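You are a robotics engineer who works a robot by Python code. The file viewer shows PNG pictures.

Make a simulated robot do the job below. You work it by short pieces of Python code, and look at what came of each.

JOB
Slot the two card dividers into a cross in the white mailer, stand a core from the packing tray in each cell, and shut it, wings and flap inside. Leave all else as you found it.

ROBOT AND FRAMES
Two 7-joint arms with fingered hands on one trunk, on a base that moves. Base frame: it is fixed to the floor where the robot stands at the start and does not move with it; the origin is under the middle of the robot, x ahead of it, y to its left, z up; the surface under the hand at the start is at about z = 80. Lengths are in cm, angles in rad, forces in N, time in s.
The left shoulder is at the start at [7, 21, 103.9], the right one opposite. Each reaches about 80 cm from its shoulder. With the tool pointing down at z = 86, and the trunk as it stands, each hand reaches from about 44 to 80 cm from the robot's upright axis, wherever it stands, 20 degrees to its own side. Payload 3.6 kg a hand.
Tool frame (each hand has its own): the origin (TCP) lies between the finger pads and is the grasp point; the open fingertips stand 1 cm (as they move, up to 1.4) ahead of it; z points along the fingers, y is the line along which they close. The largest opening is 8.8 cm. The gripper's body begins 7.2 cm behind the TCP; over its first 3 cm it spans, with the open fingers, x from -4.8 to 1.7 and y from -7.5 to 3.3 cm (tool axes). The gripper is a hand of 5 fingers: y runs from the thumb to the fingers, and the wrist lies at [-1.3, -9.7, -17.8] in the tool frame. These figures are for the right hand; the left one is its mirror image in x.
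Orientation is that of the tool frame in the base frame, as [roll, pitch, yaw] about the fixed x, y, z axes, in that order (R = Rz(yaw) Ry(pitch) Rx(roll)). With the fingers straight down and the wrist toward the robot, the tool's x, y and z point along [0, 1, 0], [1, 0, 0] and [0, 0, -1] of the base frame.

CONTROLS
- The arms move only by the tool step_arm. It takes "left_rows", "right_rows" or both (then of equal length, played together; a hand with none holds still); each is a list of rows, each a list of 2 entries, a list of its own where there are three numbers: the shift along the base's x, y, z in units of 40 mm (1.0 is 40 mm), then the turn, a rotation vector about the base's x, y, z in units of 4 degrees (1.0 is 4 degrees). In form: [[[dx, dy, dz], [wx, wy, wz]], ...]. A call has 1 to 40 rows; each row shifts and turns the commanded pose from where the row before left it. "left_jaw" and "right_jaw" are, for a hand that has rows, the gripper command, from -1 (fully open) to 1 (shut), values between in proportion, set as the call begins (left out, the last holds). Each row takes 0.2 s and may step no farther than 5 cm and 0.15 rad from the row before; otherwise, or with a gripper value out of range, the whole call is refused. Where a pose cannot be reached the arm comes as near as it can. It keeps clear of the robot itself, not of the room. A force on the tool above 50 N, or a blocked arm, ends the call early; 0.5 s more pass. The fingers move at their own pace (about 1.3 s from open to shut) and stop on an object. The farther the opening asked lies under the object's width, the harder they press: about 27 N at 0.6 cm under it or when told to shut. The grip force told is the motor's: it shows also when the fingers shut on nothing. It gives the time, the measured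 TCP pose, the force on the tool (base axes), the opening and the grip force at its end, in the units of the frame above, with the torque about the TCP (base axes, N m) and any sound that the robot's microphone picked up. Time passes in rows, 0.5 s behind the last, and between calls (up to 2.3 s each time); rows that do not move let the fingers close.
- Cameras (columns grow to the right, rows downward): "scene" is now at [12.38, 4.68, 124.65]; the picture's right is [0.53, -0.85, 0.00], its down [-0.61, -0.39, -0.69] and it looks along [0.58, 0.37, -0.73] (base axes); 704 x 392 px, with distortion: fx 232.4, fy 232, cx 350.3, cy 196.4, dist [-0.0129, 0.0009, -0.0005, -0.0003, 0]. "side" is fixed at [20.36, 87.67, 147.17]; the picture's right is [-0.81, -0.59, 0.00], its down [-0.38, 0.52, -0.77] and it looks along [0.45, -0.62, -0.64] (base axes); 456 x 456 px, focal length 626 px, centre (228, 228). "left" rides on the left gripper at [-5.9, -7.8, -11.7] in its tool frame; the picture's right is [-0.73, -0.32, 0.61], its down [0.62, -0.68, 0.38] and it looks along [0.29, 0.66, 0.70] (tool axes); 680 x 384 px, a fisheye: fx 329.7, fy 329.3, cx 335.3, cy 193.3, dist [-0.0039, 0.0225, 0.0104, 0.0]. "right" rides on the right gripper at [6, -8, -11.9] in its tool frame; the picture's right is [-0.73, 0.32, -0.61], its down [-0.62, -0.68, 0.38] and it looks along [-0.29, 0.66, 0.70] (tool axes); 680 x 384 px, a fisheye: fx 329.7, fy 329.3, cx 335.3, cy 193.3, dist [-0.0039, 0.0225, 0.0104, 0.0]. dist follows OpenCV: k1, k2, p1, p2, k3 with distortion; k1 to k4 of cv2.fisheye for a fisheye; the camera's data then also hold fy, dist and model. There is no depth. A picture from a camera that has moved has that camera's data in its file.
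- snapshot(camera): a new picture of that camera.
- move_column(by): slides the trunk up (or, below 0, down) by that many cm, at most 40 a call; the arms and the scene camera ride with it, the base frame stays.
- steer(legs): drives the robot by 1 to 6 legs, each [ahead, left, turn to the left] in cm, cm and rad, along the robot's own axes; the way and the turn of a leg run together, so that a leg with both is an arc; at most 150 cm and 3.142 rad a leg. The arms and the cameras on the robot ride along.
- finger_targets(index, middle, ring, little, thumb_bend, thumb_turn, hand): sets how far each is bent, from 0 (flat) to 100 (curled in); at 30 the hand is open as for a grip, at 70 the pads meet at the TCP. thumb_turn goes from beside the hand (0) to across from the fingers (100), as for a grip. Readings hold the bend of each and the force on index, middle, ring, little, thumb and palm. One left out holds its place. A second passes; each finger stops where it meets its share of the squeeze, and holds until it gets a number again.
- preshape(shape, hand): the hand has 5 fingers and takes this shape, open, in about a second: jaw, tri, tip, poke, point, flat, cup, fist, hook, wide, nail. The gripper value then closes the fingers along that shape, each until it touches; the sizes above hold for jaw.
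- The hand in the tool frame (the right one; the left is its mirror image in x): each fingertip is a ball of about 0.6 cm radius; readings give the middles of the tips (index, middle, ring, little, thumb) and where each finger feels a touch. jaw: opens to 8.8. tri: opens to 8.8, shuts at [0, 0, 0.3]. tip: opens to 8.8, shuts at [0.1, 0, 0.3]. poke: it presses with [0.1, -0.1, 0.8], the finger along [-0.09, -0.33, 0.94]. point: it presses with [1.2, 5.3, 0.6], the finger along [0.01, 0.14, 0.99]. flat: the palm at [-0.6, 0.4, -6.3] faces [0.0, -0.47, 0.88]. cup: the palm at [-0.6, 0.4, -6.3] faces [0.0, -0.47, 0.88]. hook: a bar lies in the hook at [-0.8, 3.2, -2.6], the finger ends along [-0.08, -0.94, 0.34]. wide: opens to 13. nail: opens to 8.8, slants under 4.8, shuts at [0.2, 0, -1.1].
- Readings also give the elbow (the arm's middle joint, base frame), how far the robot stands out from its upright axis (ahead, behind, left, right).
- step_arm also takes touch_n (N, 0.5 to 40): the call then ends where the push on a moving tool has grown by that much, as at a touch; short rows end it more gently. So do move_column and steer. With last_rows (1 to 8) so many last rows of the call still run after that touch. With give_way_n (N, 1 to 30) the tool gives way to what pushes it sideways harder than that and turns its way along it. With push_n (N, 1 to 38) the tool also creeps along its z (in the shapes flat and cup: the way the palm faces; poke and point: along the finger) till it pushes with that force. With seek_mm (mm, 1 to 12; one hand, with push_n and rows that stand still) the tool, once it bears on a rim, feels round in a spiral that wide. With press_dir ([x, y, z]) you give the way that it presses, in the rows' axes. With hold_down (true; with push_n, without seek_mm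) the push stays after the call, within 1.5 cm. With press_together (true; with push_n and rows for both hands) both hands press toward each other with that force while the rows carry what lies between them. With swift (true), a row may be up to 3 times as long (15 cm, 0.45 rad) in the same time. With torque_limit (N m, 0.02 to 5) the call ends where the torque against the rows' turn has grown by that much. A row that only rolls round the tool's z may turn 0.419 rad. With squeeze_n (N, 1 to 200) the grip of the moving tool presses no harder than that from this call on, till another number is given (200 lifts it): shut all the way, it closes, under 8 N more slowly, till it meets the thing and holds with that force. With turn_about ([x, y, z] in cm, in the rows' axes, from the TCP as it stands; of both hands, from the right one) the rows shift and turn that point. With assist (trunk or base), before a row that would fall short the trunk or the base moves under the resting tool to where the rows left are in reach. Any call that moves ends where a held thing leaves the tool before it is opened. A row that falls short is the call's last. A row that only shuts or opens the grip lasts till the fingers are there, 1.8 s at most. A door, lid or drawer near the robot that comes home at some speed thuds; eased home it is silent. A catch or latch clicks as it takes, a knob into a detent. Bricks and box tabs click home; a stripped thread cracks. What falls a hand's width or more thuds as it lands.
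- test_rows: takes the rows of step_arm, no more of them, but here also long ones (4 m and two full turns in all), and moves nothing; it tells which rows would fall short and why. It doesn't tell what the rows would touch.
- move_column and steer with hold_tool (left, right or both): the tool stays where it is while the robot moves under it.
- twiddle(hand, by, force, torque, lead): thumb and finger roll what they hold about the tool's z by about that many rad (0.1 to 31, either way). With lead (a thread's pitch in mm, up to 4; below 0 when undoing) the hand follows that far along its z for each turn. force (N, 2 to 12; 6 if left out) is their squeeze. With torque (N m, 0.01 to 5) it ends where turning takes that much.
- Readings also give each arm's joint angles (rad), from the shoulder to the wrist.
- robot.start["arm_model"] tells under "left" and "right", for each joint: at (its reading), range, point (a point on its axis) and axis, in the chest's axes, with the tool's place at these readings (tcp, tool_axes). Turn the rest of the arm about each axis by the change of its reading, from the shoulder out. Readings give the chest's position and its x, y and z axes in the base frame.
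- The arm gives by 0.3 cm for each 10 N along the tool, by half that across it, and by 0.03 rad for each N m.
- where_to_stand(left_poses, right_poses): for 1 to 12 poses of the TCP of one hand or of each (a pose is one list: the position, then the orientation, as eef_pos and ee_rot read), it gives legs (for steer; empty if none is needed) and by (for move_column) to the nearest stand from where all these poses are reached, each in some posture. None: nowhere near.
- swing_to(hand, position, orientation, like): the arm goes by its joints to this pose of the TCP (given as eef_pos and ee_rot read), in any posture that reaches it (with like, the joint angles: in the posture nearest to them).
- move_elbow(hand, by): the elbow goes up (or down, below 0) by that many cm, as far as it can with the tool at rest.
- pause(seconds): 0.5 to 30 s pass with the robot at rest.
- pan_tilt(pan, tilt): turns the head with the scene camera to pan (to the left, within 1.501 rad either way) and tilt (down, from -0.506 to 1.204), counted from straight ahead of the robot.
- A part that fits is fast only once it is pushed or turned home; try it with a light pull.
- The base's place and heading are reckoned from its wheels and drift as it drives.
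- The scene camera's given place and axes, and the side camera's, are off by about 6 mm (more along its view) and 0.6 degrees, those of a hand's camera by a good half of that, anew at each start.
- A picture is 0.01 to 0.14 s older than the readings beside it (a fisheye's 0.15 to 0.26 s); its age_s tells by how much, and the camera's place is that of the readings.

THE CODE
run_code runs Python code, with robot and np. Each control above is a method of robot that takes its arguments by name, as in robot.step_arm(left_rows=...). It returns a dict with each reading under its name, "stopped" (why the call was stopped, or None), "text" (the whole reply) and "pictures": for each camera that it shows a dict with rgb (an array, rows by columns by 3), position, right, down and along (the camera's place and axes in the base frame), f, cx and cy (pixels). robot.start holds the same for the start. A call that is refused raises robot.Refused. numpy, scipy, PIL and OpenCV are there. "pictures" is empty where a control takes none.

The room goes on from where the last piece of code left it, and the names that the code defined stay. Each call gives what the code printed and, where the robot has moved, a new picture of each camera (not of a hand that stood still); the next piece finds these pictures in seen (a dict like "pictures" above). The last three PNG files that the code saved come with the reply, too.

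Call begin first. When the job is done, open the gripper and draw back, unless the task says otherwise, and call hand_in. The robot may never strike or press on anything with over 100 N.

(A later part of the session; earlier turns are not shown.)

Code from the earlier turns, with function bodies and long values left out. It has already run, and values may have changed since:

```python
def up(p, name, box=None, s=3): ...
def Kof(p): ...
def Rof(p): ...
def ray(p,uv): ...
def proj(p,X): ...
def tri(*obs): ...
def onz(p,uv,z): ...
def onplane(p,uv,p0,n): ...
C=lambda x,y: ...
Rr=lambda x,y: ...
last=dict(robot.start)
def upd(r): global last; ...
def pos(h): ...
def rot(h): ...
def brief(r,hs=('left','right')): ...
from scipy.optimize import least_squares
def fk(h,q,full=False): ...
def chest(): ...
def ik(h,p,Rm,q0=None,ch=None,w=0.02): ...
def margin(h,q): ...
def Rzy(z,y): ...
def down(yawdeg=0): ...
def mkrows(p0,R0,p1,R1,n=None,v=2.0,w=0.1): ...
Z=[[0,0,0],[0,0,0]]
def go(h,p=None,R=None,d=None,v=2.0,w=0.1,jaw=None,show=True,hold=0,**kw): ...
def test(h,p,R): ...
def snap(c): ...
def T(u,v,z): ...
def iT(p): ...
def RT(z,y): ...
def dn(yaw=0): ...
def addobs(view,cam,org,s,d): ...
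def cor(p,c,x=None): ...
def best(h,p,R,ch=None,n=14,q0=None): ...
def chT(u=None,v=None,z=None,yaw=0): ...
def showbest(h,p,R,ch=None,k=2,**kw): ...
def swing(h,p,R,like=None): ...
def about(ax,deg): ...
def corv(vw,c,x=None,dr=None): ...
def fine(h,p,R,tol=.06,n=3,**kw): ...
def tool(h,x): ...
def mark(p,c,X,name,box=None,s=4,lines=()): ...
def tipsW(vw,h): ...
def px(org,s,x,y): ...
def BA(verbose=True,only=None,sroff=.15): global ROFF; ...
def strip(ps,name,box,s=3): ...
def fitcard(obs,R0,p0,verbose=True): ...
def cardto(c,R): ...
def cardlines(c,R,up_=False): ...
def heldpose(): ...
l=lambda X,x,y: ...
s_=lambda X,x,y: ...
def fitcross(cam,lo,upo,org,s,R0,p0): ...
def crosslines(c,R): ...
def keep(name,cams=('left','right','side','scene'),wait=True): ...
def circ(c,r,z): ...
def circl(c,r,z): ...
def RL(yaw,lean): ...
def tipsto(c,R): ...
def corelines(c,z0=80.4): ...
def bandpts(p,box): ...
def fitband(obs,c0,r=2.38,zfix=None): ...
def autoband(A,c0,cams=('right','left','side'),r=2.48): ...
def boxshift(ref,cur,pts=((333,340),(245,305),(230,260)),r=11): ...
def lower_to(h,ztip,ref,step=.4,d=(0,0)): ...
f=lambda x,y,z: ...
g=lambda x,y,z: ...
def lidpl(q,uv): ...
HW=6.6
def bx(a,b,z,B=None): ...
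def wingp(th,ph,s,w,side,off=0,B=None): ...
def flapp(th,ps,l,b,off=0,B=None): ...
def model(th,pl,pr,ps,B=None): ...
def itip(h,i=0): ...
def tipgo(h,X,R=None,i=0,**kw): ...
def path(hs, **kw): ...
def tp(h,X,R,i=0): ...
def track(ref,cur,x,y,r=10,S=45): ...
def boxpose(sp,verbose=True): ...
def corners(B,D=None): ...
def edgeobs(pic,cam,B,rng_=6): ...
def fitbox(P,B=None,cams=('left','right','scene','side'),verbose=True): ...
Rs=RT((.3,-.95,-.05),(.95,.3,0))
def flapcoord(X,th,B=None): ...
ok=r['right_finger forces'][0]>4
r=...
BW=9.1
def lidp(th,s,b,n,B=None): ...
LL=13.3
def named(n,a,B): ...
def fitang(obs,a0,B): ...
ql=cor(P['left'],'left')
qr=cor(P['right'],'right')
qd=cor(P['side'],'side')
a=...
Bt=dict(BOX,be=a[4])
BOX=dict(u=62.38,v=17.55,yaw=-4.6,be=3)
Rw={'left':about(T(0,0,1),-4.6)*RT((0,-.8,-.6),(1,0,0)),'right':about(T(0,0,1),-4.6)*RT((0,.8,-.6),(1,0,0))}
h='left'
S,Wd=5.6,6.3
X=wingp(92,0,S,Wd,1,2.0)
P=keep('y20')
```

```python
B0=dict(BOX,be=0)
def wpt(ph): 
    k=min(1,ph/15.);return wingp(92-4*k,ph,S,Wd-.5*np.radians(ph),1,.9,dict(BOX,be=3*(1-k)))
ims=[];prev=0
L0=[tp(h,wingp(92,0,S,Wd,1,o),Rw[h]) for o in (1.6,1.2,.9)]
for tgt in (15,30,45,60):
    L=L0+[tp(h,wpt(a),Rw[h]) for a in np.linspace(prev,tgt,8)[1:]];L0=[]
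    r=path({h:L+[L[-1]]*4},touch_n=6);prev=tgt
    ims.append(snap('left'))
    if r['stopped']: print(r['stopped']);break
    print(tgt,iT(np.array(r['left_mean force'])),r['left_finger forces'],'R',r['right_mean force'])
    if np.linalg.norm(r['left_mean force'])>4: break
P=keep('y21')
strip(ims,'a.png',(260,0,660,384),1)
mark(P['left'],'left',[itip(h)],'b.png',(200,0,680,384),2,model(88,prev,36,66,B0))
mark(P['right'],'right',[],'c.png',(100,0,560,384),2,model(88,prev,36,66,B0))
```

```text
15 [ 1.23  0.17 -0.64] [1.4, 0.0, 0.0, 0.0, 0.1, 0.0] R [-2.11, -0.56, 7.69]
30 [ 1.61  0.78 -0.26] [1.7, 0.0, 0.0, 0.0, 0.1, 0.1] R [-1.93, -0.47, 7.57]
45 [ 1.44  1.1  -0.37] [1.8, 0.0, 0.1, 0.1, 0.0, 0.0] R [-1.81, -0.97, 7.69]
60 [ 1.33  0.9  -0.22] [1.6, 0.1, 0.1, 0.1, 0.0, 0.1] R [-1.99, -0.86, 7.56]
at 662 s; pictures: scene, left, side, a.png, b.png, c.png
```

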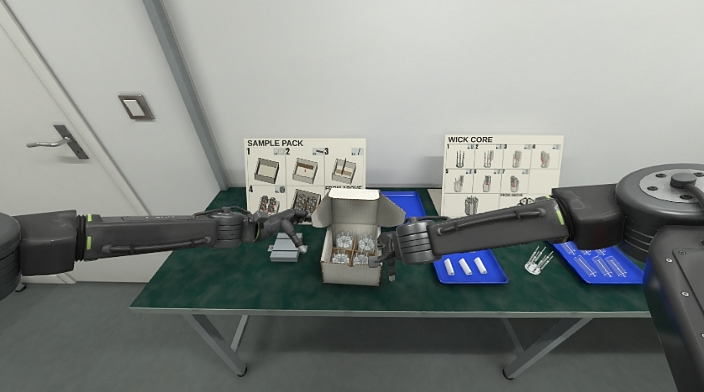

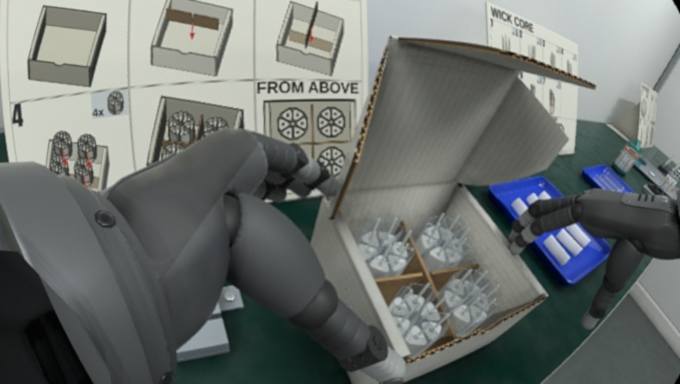

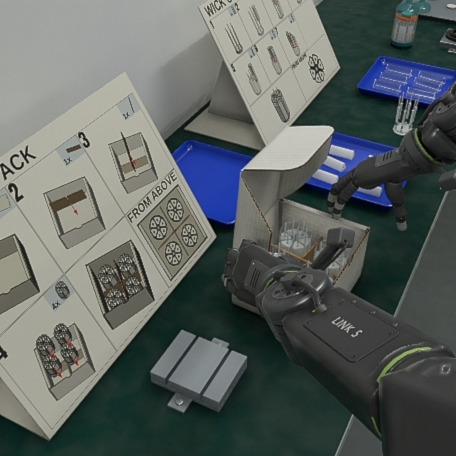

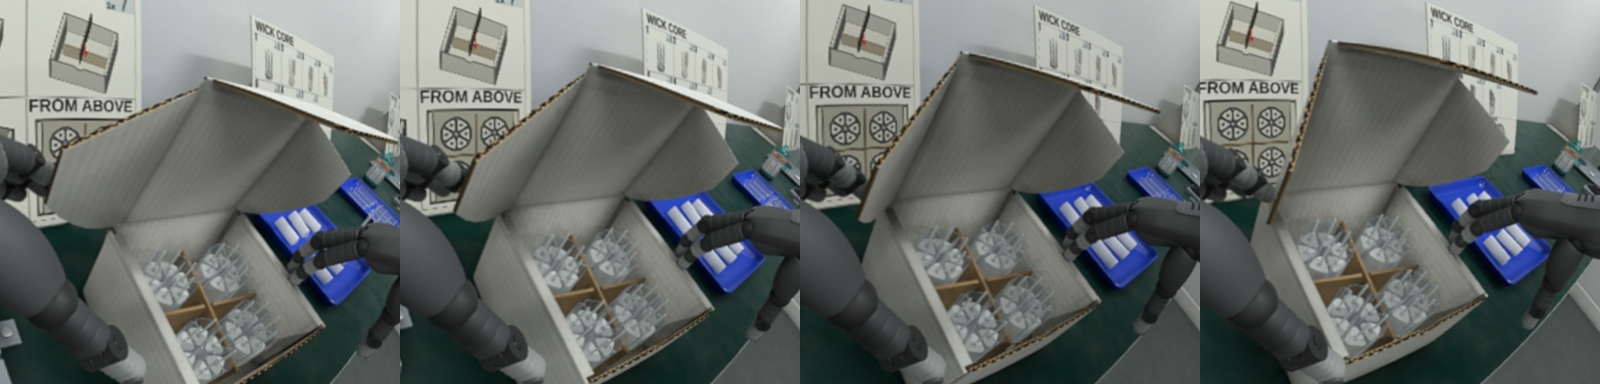

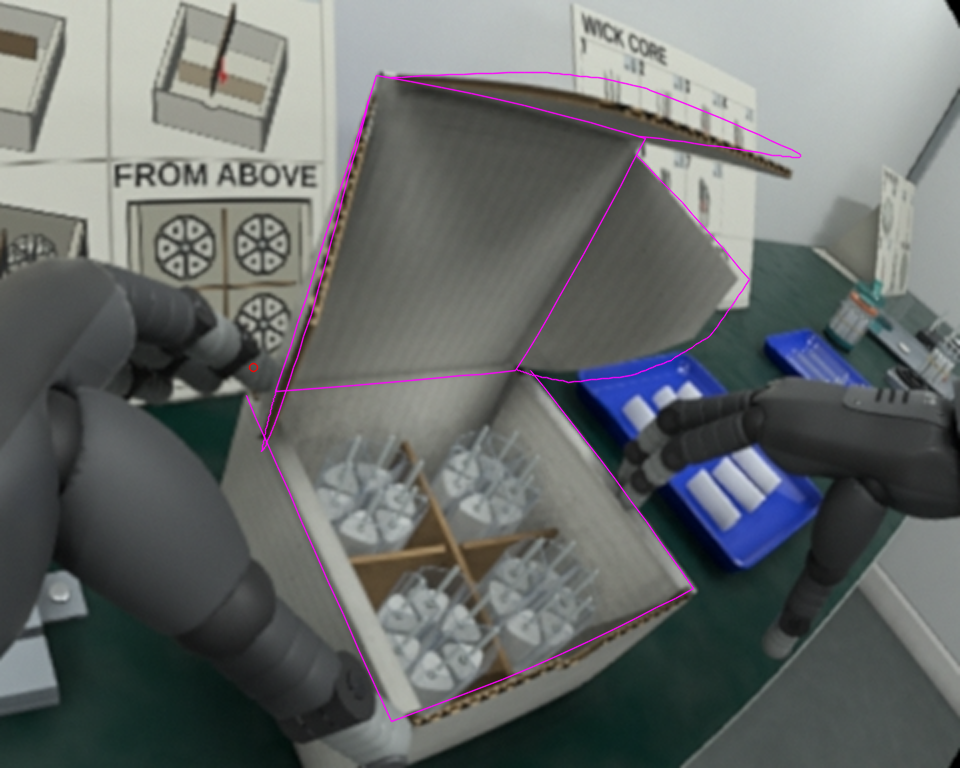

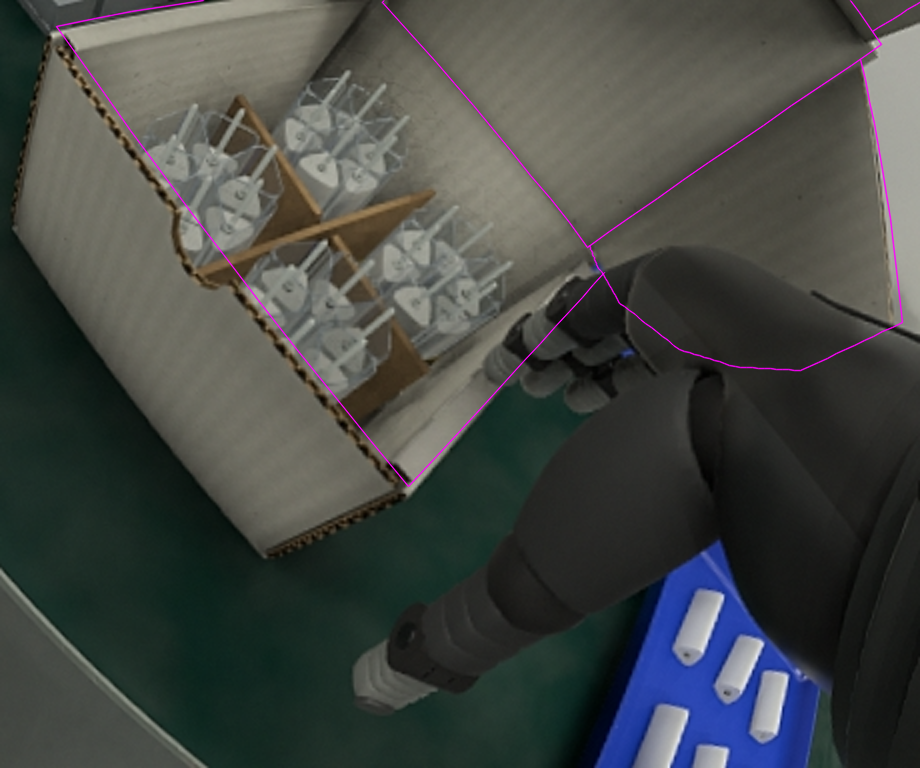

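```python
BOX=dict(BOX,be=0)
L=[tp('left',wpt(a),Rw['left']) for a in np.linspace(60,22,12)[1:]]
r=path({'left':L});print(r['left_finger forces'])
go('right',d=T(0,0,1.5),v=.3,show=False)
go('right',d=T(-2,-6,4),v=1,show=False)
for i in range(2): upd(robot.finger_targets(hand='right',index=38,middle=25,ring=20,little=15,thumb_bend=12))
S,Wd=9.2,5.6
Xr=wingp(88,35,S,Wd,-1,2.0);Xl=wingp(88,38,S,Wd,1,2.0);print(iT(Xr),iT(Xl))
tipgo('right',T(55,-2,100),Rw['right'],v=1.2,show=False)
tipgo('right',Xr+T(.5,-6,1),Rw['right'],v=1.2,show=False)
tipgo('right',Xr,Rw['right'],v=.7,touch_n=4)
tipgo('left',Xl,Rw['left'],v=.7,touch_n=4)
print(last['left_joint angles'],last['right_joint angles'])
P=keep('y22');B=fitbox(P)
for c in('left','right','scene'): fitbox(P,cams=(c,))
mark(P['left'],'left',[itip('left')],'a.png',(200,0,680,384),2,model(88,38,35,66))
mark(P['right'],'right',[itip('right')],'b.png',(0,0,480,384),2,model(88,38,35,66))
mark(P['scene'],'scene',[],'c.png',(260,160,450,300),5,model(88,38,35,66))
```

```text
[0.0, 0.1, 0.0, 0.1, 0.0, 0.1]
[59.5   5.41 98.49] [61.18 29.93 98.48]
t 679.5 stopped: None
  right p [53.7, 14.78, 98.37] rpy [-3.139, -0.923, 1.661] F [-0.3, 0.0, 0.5] T [-0.01, 0.03, -0.02] open 8.85 gf 0.1 ff [0.0, 0.0, 0.0, 0.0, 0.1, 0.0]
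  + right joints allow a turn about the tool's z of [0.0, 0.0]
t 682.5 stopped: None
  left p [50.86, 40.5, 98.38] rpy [-3.137, 0.927, 1.666] F [-0.4, -0.5, 0.2] T [0.01, 0.01, 0.02] open 8.85 gf 0.1 ff [0.1, 0.1, 0.0, 0.1, 0.1, 0.1]
  + left joints allow a turn about the tool's z of [1.396, -0.175]
[1.897, 0.792, -2.361, 1.606, 0.401, 0.216, 2.436] [2.046, 0.794, -2.539, 1.812, 2.044, 0.155, 0.92]
box {'u': 62.1, 'v': 17.78, 'yaw': -3.65} n 140 rms 0.91
box {'u': 62.09, 'v': 17.92, 'yaw': -4.2} n 29 rms 0.37
box {'u': 62.21, 'v': 17.74, 'yaw': -2.75} n 27 rms 0.51
box {'u': 62.21, 'v': 17.73, 'yaw': -3.63} n 59 rms 0.43
at 683 s; pictures: scene, right, left, side, a.png, b.png, c.png
```

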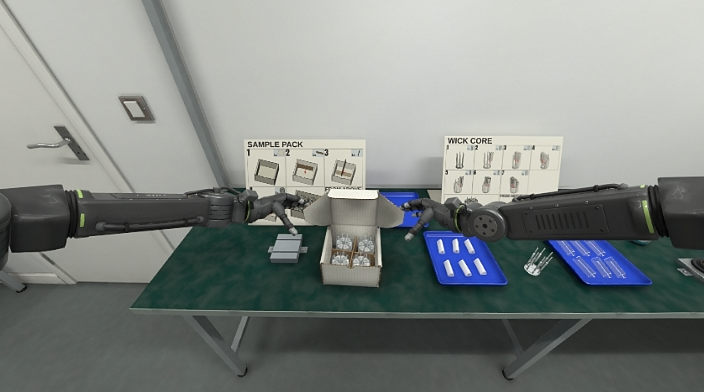

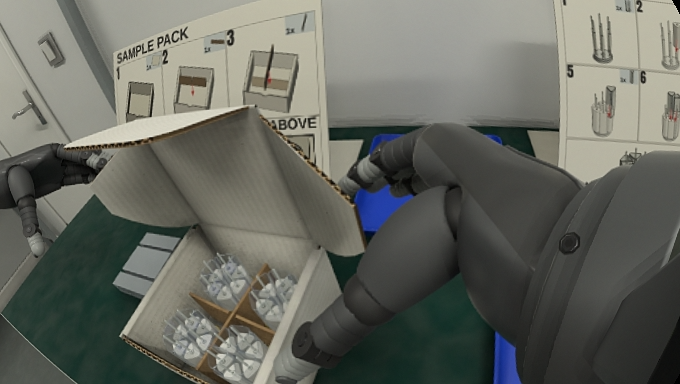

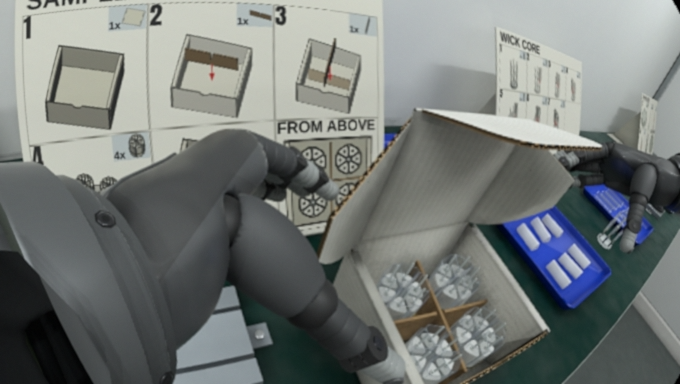

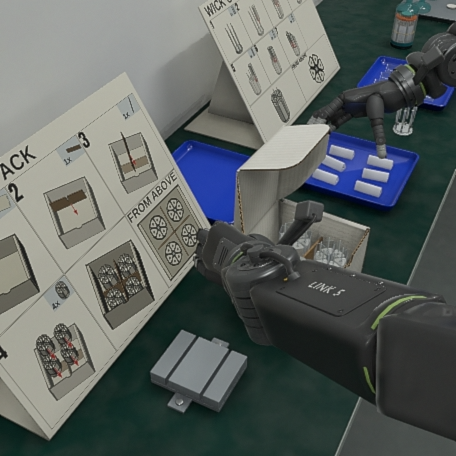

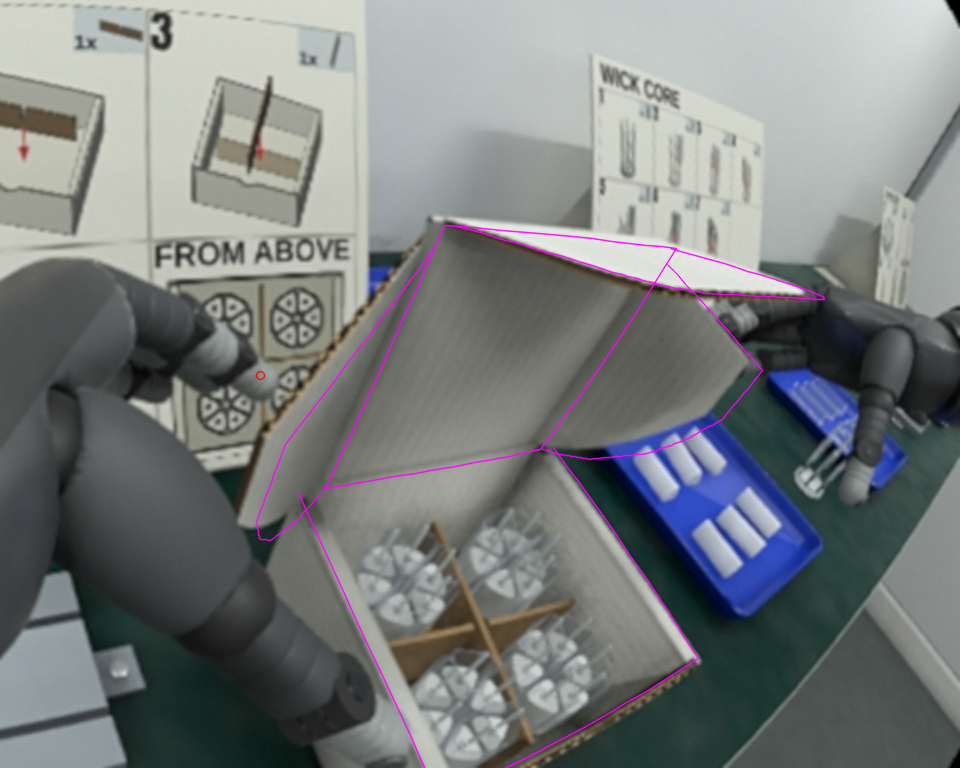

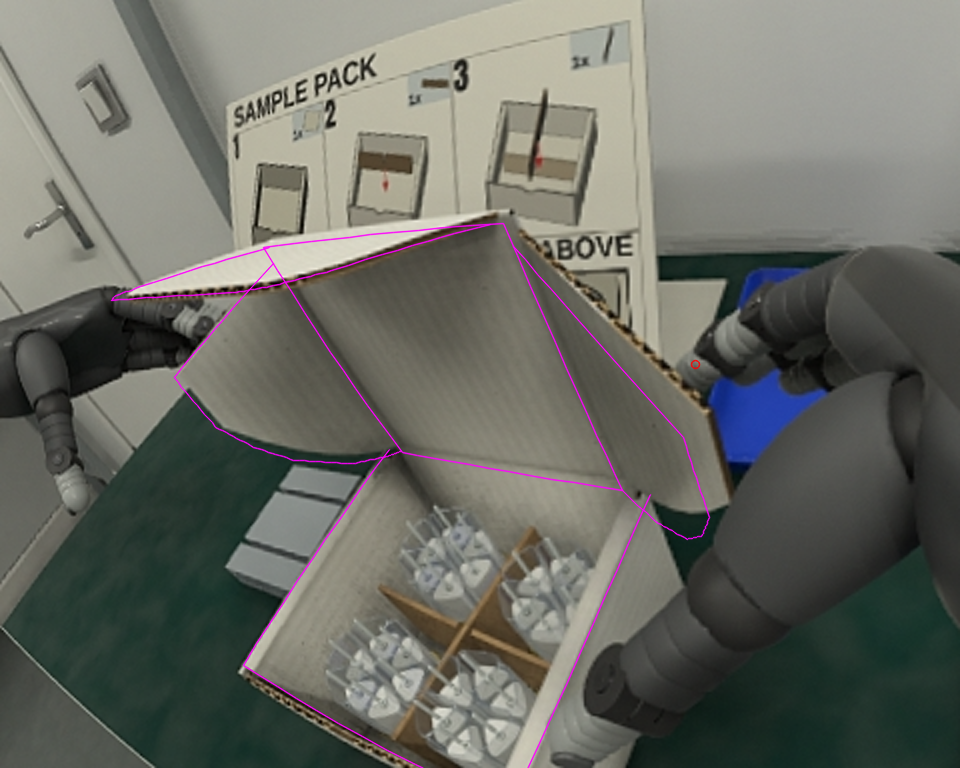

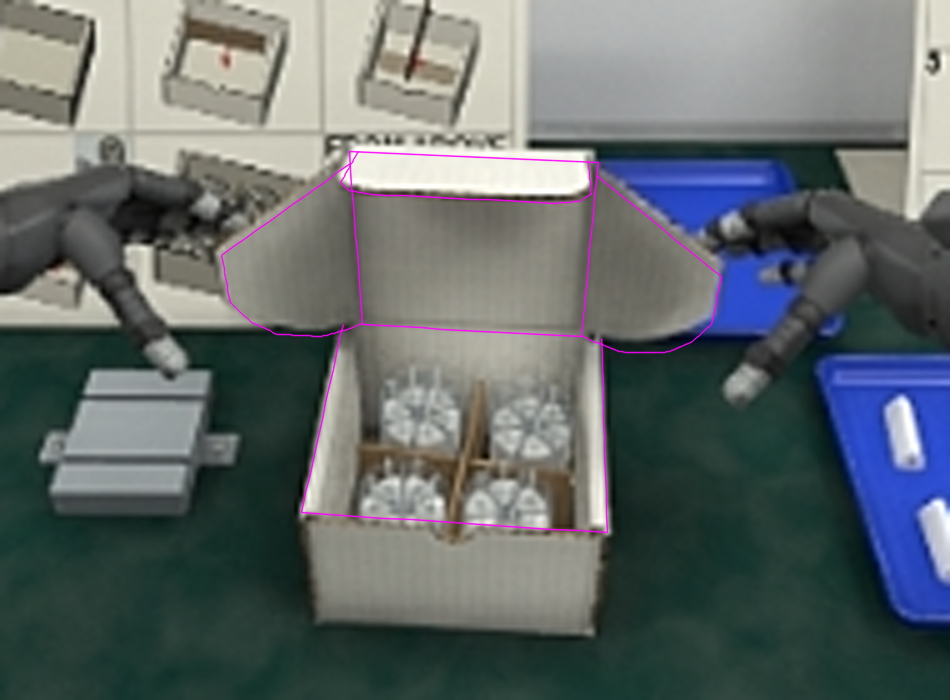

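```python
BOX=dict(u=62.18,v=17.78,yaw=-3.6,be=0)
for hh in('left','right'):
    print(iT(last[hh+'_elbow']))
    r=upd(robot.move_elbow(hand=hh,by=-12));print(r['stopped'],r[hh+'_joint angles'],iT(r[hh+'_elbow']),iT(itip(hh)))
def wtip(sd,th,ph,B=None): return wingp(th,ph,S,Wd-.55*np.radians(max(0,ph-38)),sd,.9,B)
def rowsof(h,L):
    p0,R0=pos(h),rot(h);rows=[]
    for p,R in L:
        rows.append([list((np.array(p)-p0)/4),list(np.degrees((R*R0.inv()).as_rotvec())/4)]);p0,R0=np.array(p),R
    return rows
seq=[(88,p) for p in range(35,96,10)]+[(t,95) for t in range(80,39,-8)]
t=robot.test_rows(**{hh+'_rows':rowsof(hh,[tp(hh,wtip(sd,*x),Rw[hh]) for x in seq]) for hh,sd in(('left',1),('right',-1))});print(t['text'])
```

```text
[ 26.5   59.65 122.87]
None [1.777, 0.864, -2.155, 1.607, -0.269, 0.209, 3.014] [ 25.79  61.18 120.25] [61.14 30.07 98.52]
[ 25.22 -23.   125.51]
None [1.943, 0.881, -2.37, 1.813, 2.716, 0.073, 0.157] [ 24.58 -24.92 123.07] [59.66  5.4  98.57]
every row is in reach
left fingertips at the last pose, as now bent (base frame): [[47.0, 34.3, 91.3], [48.5, 35.4, 90.3], [48.9, 36.8, 89.5], [48.2, 39.2, 89.3], [36.8, 34.2, 91.2]]
right fingertips at the last pose, as now bent (base frame): [[48.5, 20.1, 91.3], [50.2, 19.3, 90.2], [50.8, 17.9, 89.5], [49.9, 15.9, 89.0], [38.4, 18.2, 91.3]]
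at 686 s; pictures: scene, side
```

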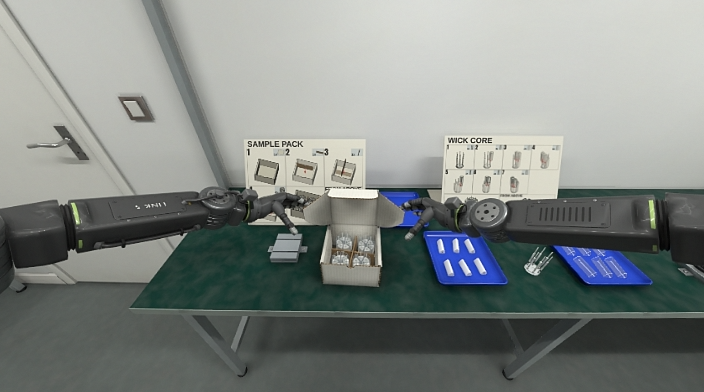

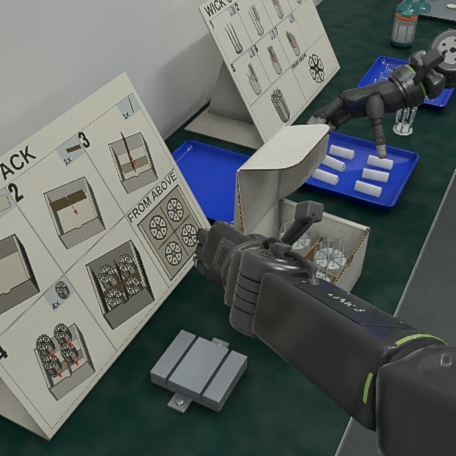

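```python
tgt={'left':T(47,47,106),'right':T(47,-11,106)}
for hh,sd in(('left',1),('right',-1)):
    go(hh,d=T(.5,sd*5,1),v=1,show=False)
    go(hh,tgt[hh],v=2,show=False)
    print(hh,last[hh+'_joint angles'],iT(last[hh+'_elbow']))
    showbest(hh,tgt[hh],Rw[hh],k=3,n=8,q0=np.array([.8,.9,-.8,1.9,1.3,-.7,1.]))
    for x in((88,40),(88,95),(45,95)): showbest(hh,tp(hh,wtip(sd,*x),Rw[hh])[0],Rw[hh],k=1,n=1,q0=np.array([.8,.9,-.8,1.9,1.3,-.7,1.]))
```

```text
left [2.339, 1.299, -2.557, 1.784, -0.375, 0.543, 3.033] [ 12.74  68.79 121.86]
   m 0.52 [ 0.46  1.32 -0.32  1.81  2.05 -0.89  0.38] elbow [ 10.4   68.9  110.56]
   m 0.49 [-0.42  2.08 -0.    1.81  0.28  0.57  2.51] elbow [ 12.9   66.21 129.31]
   m 0.30 [-0.44  2.26 -0.14  1.81 -2.47 -0.66 -0.94] elbow [ 15.07  63.21 133.13]
   m 0.67 [ 0.84  0.83 -0.82  1.67  1.48 -0.75  0.73] elbow [ 22.17  60.6  103.57]
   m 0.67 [ 0.81  0.8  -0.84  1.81  1.27 -0.74  0.96] elbow [ 22.25  59.79 102.46]
   m 0.59 [ 0.65  0.89 -0.9   1.92  1.15 -0.58  1.01] elbow [ 18.35  61.78 101.14]
right [2.199, 1.543, -2.241, 1.925, 2.171, -0.565, 0.438] [  7.82 -33.19 116.85]
   m 0.59 [ 0.22  1.41 -0.14  1.92  1.94 -0.72  0.59] elbow [  8.18 -33.03 112.09]
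   m 0.50 [ 0.19  1.22  0.04  1.92 -1.38  0.91 -2.48] elbow [  8.97 -31.67 106.97]
   m 0.49 [-0.28  2.07 -0.13  1.92  0.35  0.39  2.51] elbow [ 10.92 -29.89 129.73]
   m 0.65 [ 0.78  0.89 -0.82  1.87  1.13 -0.7   1.16] elbow [ 20.28 -25.37 103.18]
   m 0.55 [ 0.78  0.83 -0.86  1.96  0.92 -0.76  1.37] elbow [ 21.3  -23.86 102.04]
   m 0.45 [ 0.64  0.91 -0.96  2.06  0.67 -0.62  1.55] elbow [ 17.91 -25.49 100.94]
at 694 s; pictures: scene, right, left, side
```

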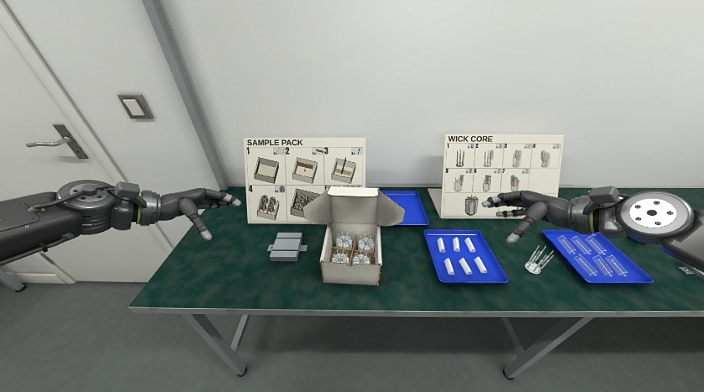

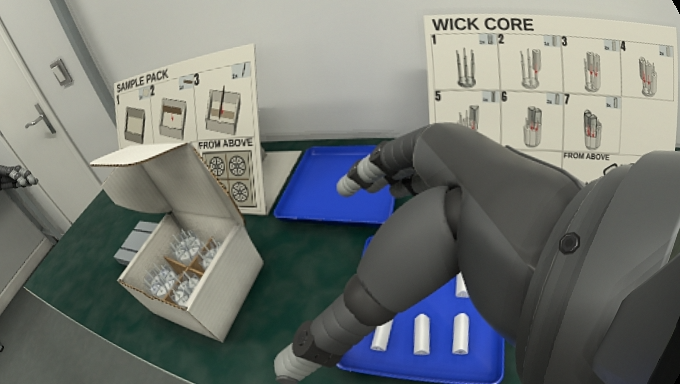

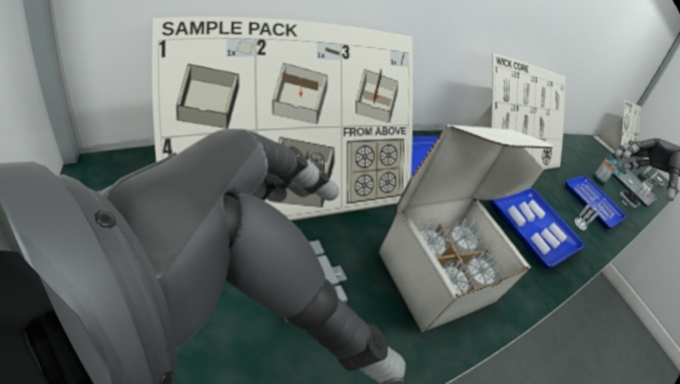

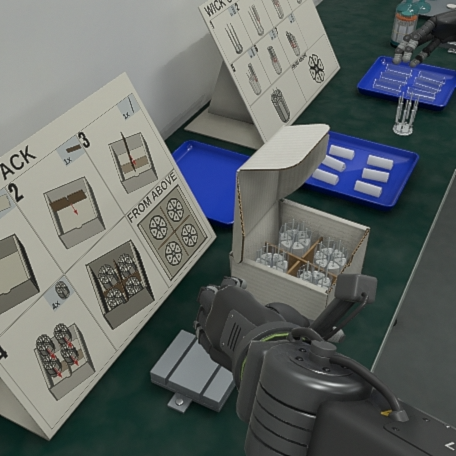

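```python
r=upd(robot.move_elbow(hand='right',by=-12));print(r['right_joint angles'],iT(r['right_elbow']))
go('left',T(45,49,110),v=2,show=False)
o=best('left',pos('left'),Rw['left'],n=1,q0=np.array([.46,1.32,-.32,1.81,2.05,-.89,.38]));q1=o[0][1];q0=np.array(last['left_joint angles']);print(q0,q1)
c,A=chest()
for t in np.linspace(0,1,7):
    x,R=fk('left',q0*(1-t)+q1*t);print(iT(c+A@x),iT(c+A@(x+R@np.array([0,6,0]))))
```

```text
[0.169, 1.393, -0.066, 1.925, 1.918, -0.747, 0.595] [  7.94 -32.85 111.4 ]
[ 2.35  1.29 -2.57  1.78 -0.35  0.54  3.01] [ 0.57  1.22 -0.41  1.77  1.94 -0.91  0.44]
[ 48.76  45.12 105.19] [ 54.74  44.61 105.25]
[ 53.96  42.7  110.28] [ 59.69  42.91 112.04]
[ 58.06  43.32 112.58] [ 63.4   44.68 114.97]
[ 60.12  45.22 111.32] [ 65.32  47.37 113.42]
[ 59.19  46.35 107.82] [ 64.63  48.55 109.08]
[ 55.17  46.   104.9 ] [ 61.03  47.28 105.21]
[ 48.96  45.24 104.86] [ 54.94  44.76 104.86]
at 697 s; pictures: scene, side
```

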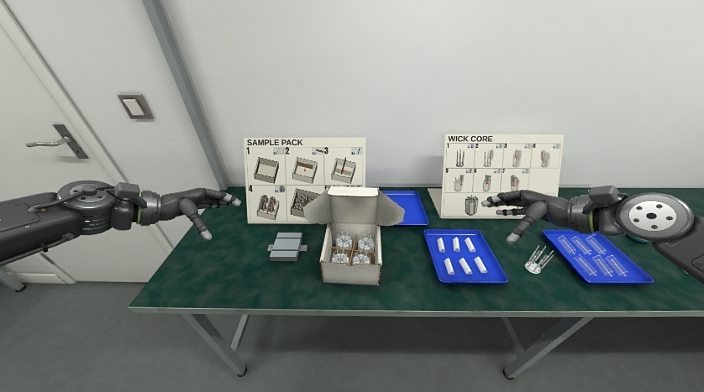

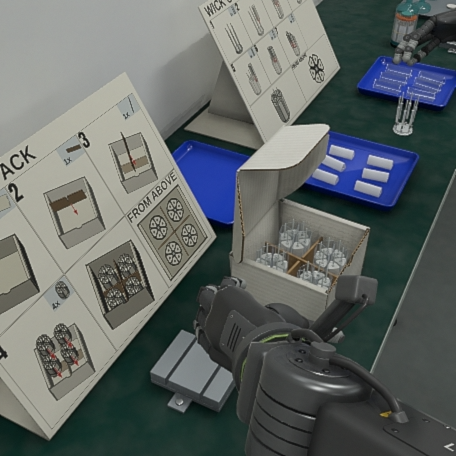

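```python
swing('left',T(48,45.5,106),Rw['left'],like=q1)
P=keep('y23');B=fitbox(P)
Xr=wingp(89,33,S,Wd,-1,2.0);Xl=wingp(89,36,S,Wd,1,2.0)
for hh,sd,X in(('left',1,Xl),('right',-1,Xr)):
    tipgo(hh,X+T(.5,sd*6,1),Rw[hh],v=1.5,show=False)
    r=tipgo(hh,X,Rw[hh],v=.7,show=False,touch_n=4);print(r['stopped'],iT(itip(hh)),last[hh+'_joint angles'],iT(last[hh+'_elbow']))
P=keep('y24');B=fitbox(P)
mark(P['left'],'left',[itip('left')],'a.png',(200,0,680,384),2,model(89,36,33,66,dict(BOX,be=2)))
mark(P['right'],'right',[itip('right')],'b.png',(0,0,480,384),2,model(89,36,33,66,dict(BOX,be=2)))
```

```text
t 700.6 stopped: None
  left p [39.26, 53.11, 106.11] rpy [3.14, 0.93, 1.665] F [-0.1, 0.0, -0.1] T [0.01, -0.01, 0.02] open 8.84 gf 0.1 ff [0.1, 0.0, 0.0, 0.0, 0.1, 0.0]
[0.538, 1.265, -0.358, 1.819, 1.969, -0.913, 0.464] [ 11.54  68.38 109.23]
box {'u': 62.21, 'v': 17.74, 'yaw': -3.84} n 212 rms 0.94
None [61.18 30.11 98.37] [0.785, 0.749, -0.688, 1.599, 1.463, -0.84, 0.654] [ 22.61  58.96 102.07]
None [59.8   5.52 98.37] [0.653, 0.782, -0.597, 1.798, 1.154, -0.819, 0.988] [ 19.9  -22.94 100.29]
box {'u': 62.14, 'v': 17.74, 'yaw': -3.43} n 144 rms 1.16
at 714 s; pictures: scene, right, left, side, a.png, b.png
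```

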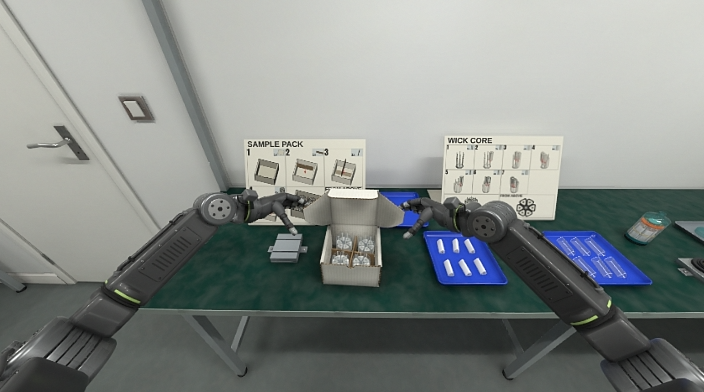

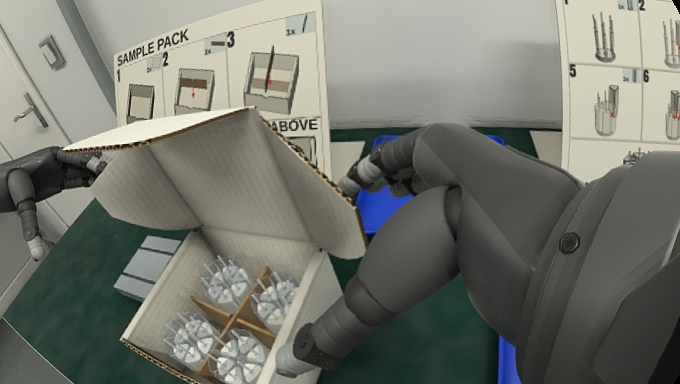

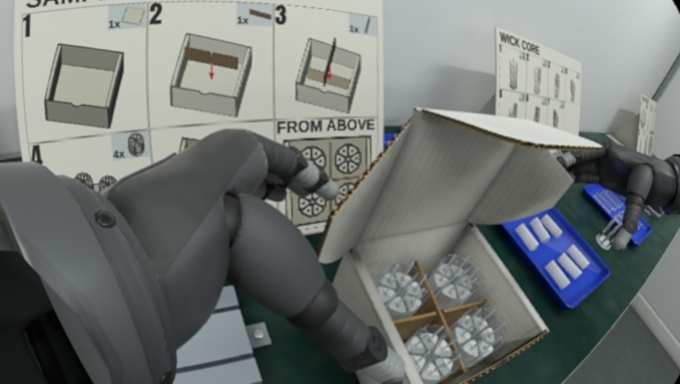

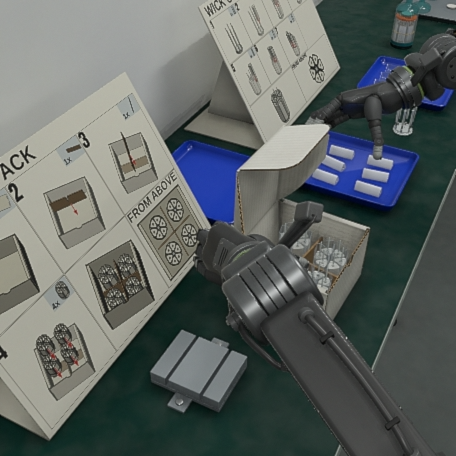

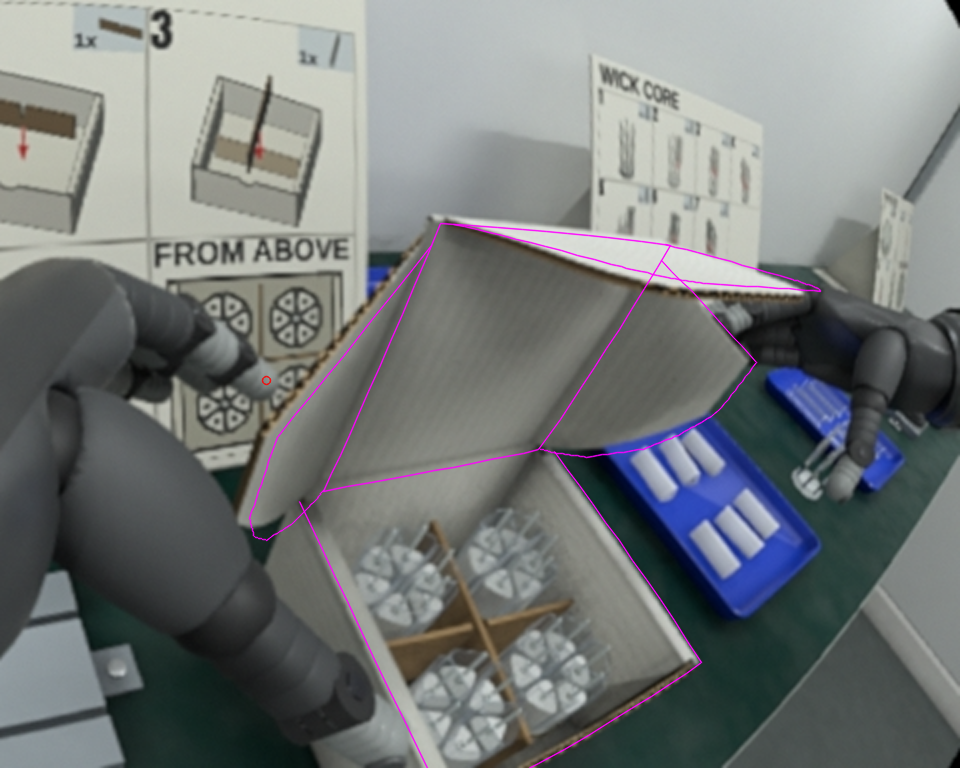

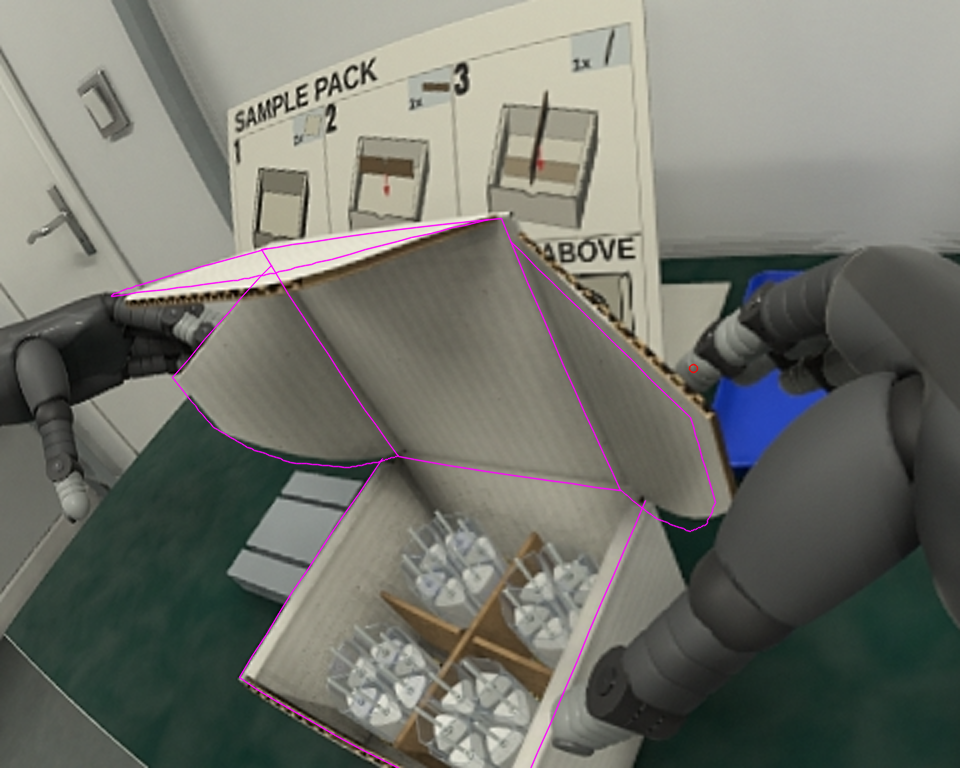

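```python
def wtip(sd,th,ph,B=None,off=.9): return wingp(th,ph,S,Wd-.55*np.radians(max(0,ph-32)),sd,off,B)
HS=(('left',1),('right',-1))
def both(seq,hold=4,**kw):
    r=path({hh:[tp(hh,wtip(sd,*x),Rw[hh]) for x in seq+[seq[-1]]*hold] for hh,sd in HS},**kw)
    if r['stopped']: print(r['stopped']);return r
    print(seq[-1][:2],'L',iT(np.array(r['left_mean force'])),r['left_finger forces'][:3],'R',iT(np.array(r['right_mean force'])),r['right_finger forces'][:3])
    return r
Bb=dict(BOX,be=1.5)
r=both([(89,32,Bb,o) for o in (1.7,1.3,.9)]+[(88.5,p,Bb) for p in np.linspace(34,46,6)],touch_n=6)
ims=[snap('scene')];il=[snap('right')]
for a0,a1 in((46,60),(60,75)):
    if r['stopped']: break
    r=both([(88,p,Bb) for p in np.linspace(a0,a1,8)[1:]],touch_n=6);ims.append(snap('scene'));il.append(snap('right'))
P=keep('y25');B=fitbox(P)
strip(ims,'a.png',(290,170,410,300),4)
mark(P['left'],'left',[itip('left')],'b.png',(200,0,680,384),2,model(88,75,75,68,dict(B,be=1)))
mark(P['right'],'right',[itip('right')],'c.png',(0,0,480,384),2,model(88,75,75,68,dict(B,be=1)))
```

```text
(88.5, np.float64(46.0)) L [ 0.06  0.5  -0.23] [0.3, 0.0, 0.0] R [ 0.26 -0.86 -0.17] [1.0, 0.1, 0.0]
(88, np.float64(60.0)) L [ 0.13  1.15 -0.07] [1.6, 0.0, 0.0] R [ 0.22 -1.68 -0.05] [1.4, 0.0, 0.1]
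(88, np.float64(75.0)) L [0.43 2.12 0.04] [2.3, 0.0, 0.0] R [ 0.2  -1.98  0.15] [1.3, 0.0, 0.0]
box {'u': 61.42, 'v': 18.33, 'yaw': -1.82} n 135 rms 0.92
at 727 s; pictures: scene, right, left, side, a.png, b.png, c.png
```

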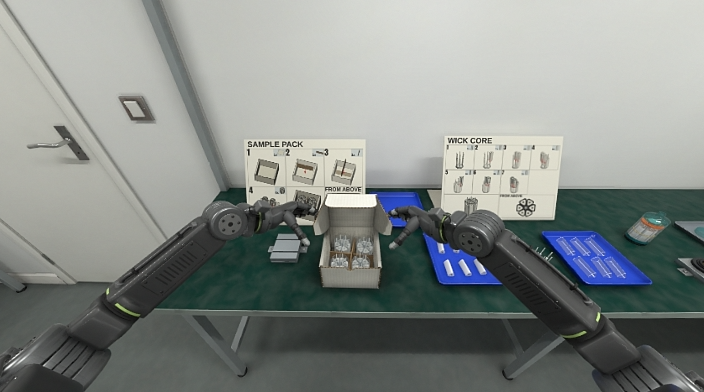

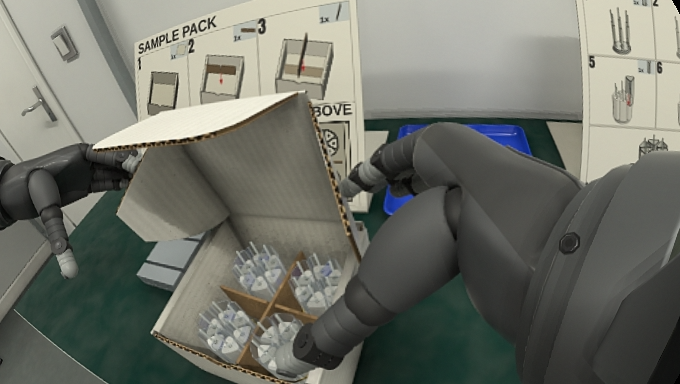

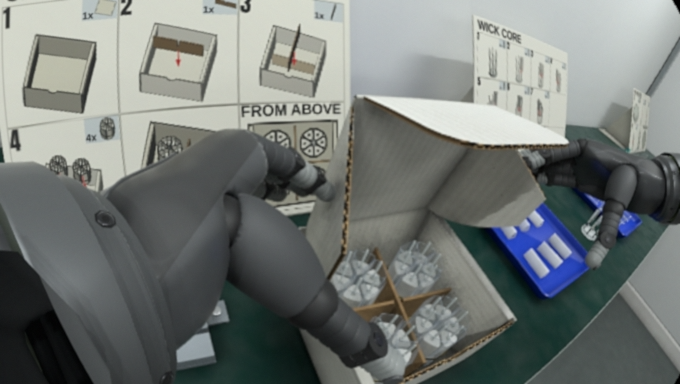

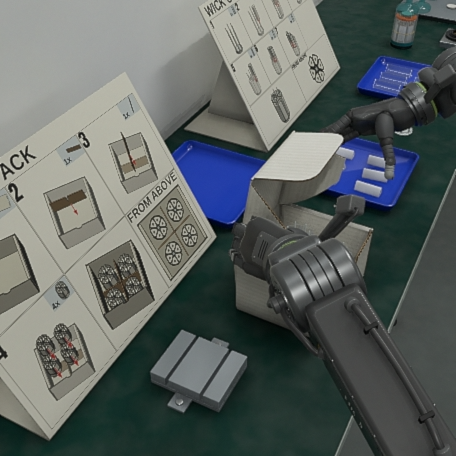

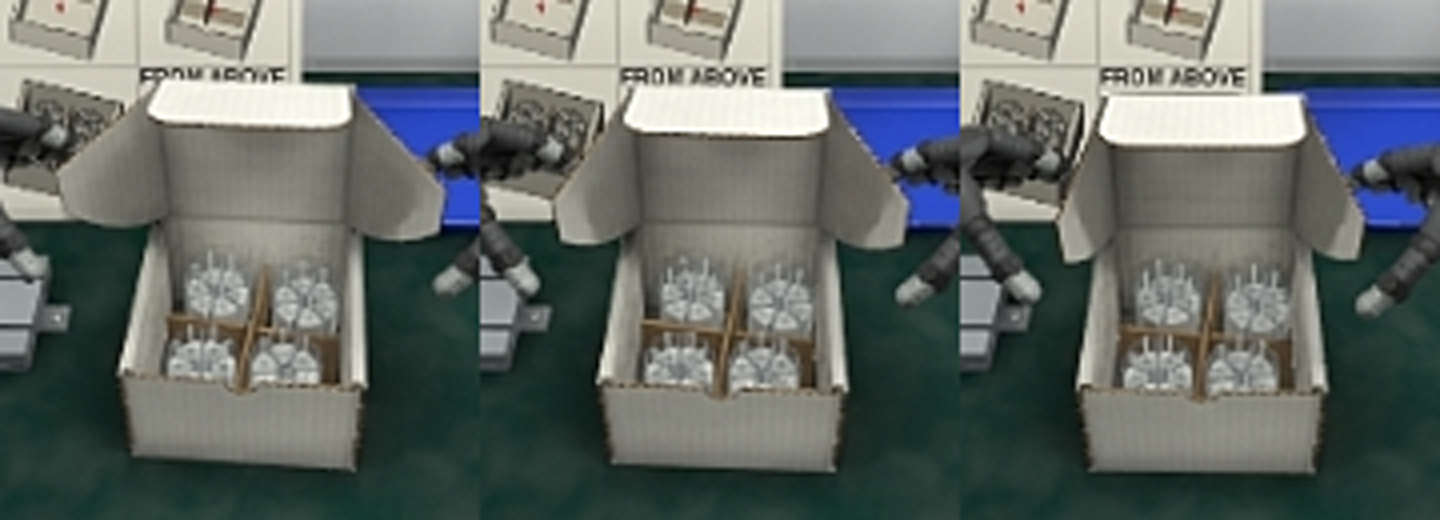

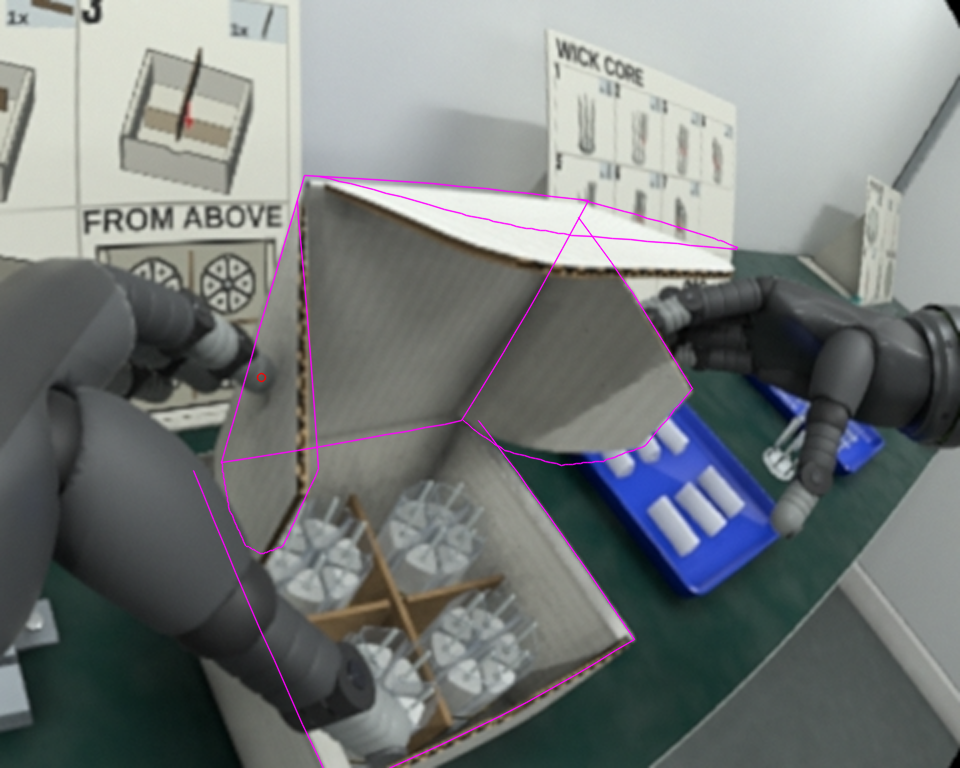

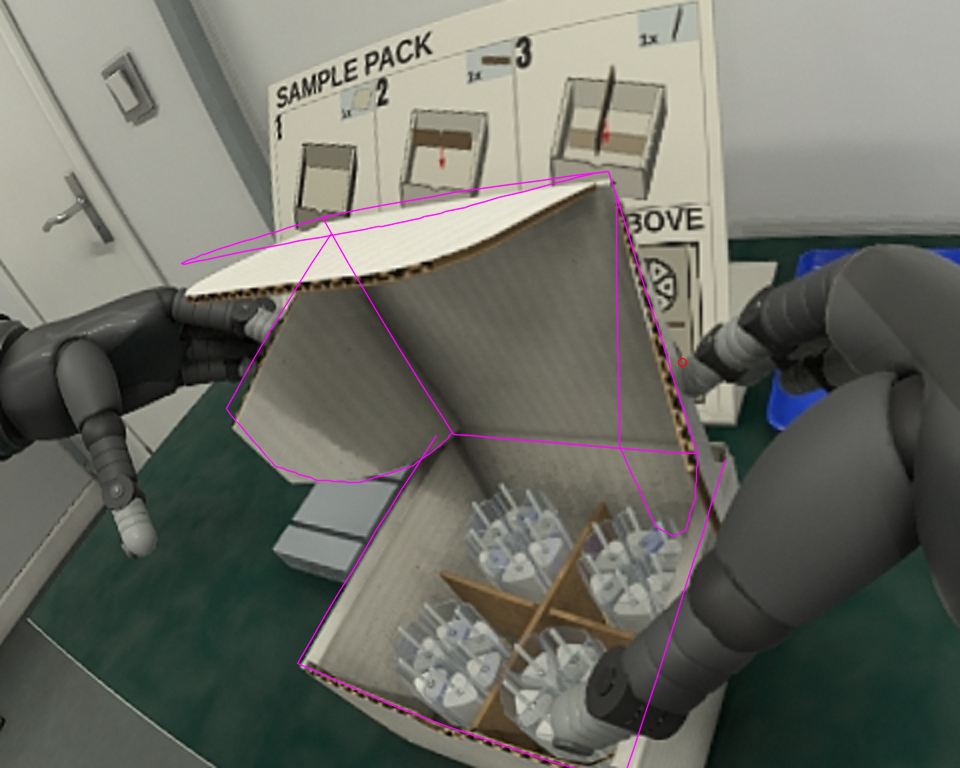

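```python
BOX=dict(B,be=0)
ql=cor(P['left'],'left');qr=cor(P['right'],'right');qd=cor(P['side'],'side')
a=fitang([(ql,'LcL',px((200,0),2,310,185)),(ql,'WtL',px((200,0),2,304,493)),(ql,'WtR',px((200,0),2,690,390)),(qr,'LcR',px((0,0),2,610,181)),(qr,'WtL',px((0,0),2,235,424)),(qr,'WtR',px((0,0),2,690,462)),(qr,'FtL',px((0,0),2,190,293)),(ql,'FtR',px((200,0),2,730,268))],[86,73,68,68],BOX)
def wingcoord(X,th,sd,B=None,off=.9):
    c=lidp(th,0,sd*HW,0,B);e=[lidp(th,1,sd*HW,0,B)-c,lidp(th,0,sd*(HW+1),0,B)-c,lidp(th,0,sd*HW,1,B)-c];s,x,y=[(X-c)@k for k in e];r=np.hypot(x,y)
    return np.degrees(np.arctan2(y,x)+np.arcsin(off/r)),s,np.sqrt(r*r-off**2)
for hh,sd in HS: print(hh,np.round(wingcoord(itip(hh),a[0],sd),2),last[hh+'_fingertips'][0],last.get(hh+'_touch'))
```

```text
angles [86.6 72.4 63.  72. ] res [-1.9 -0.9  2.2 -2.8  7.2 -3.  -1.5 -1.3 -8.  -3.2 -3.1 -6.  -8.9  0.9
  8.   5.2]
left [77.26  8.76  3.4 ] [-0.52, 4.16, 0.47] [[-0.89, 4.47, 0.82], None, None, None, None]
right [66.92  9.19  4.23] [0.65, 4.15, 0.29] [[0.82, 4.01, 0.57], None, None, None, None]
at 727 s; pictures: none, as the robot has not moved
```

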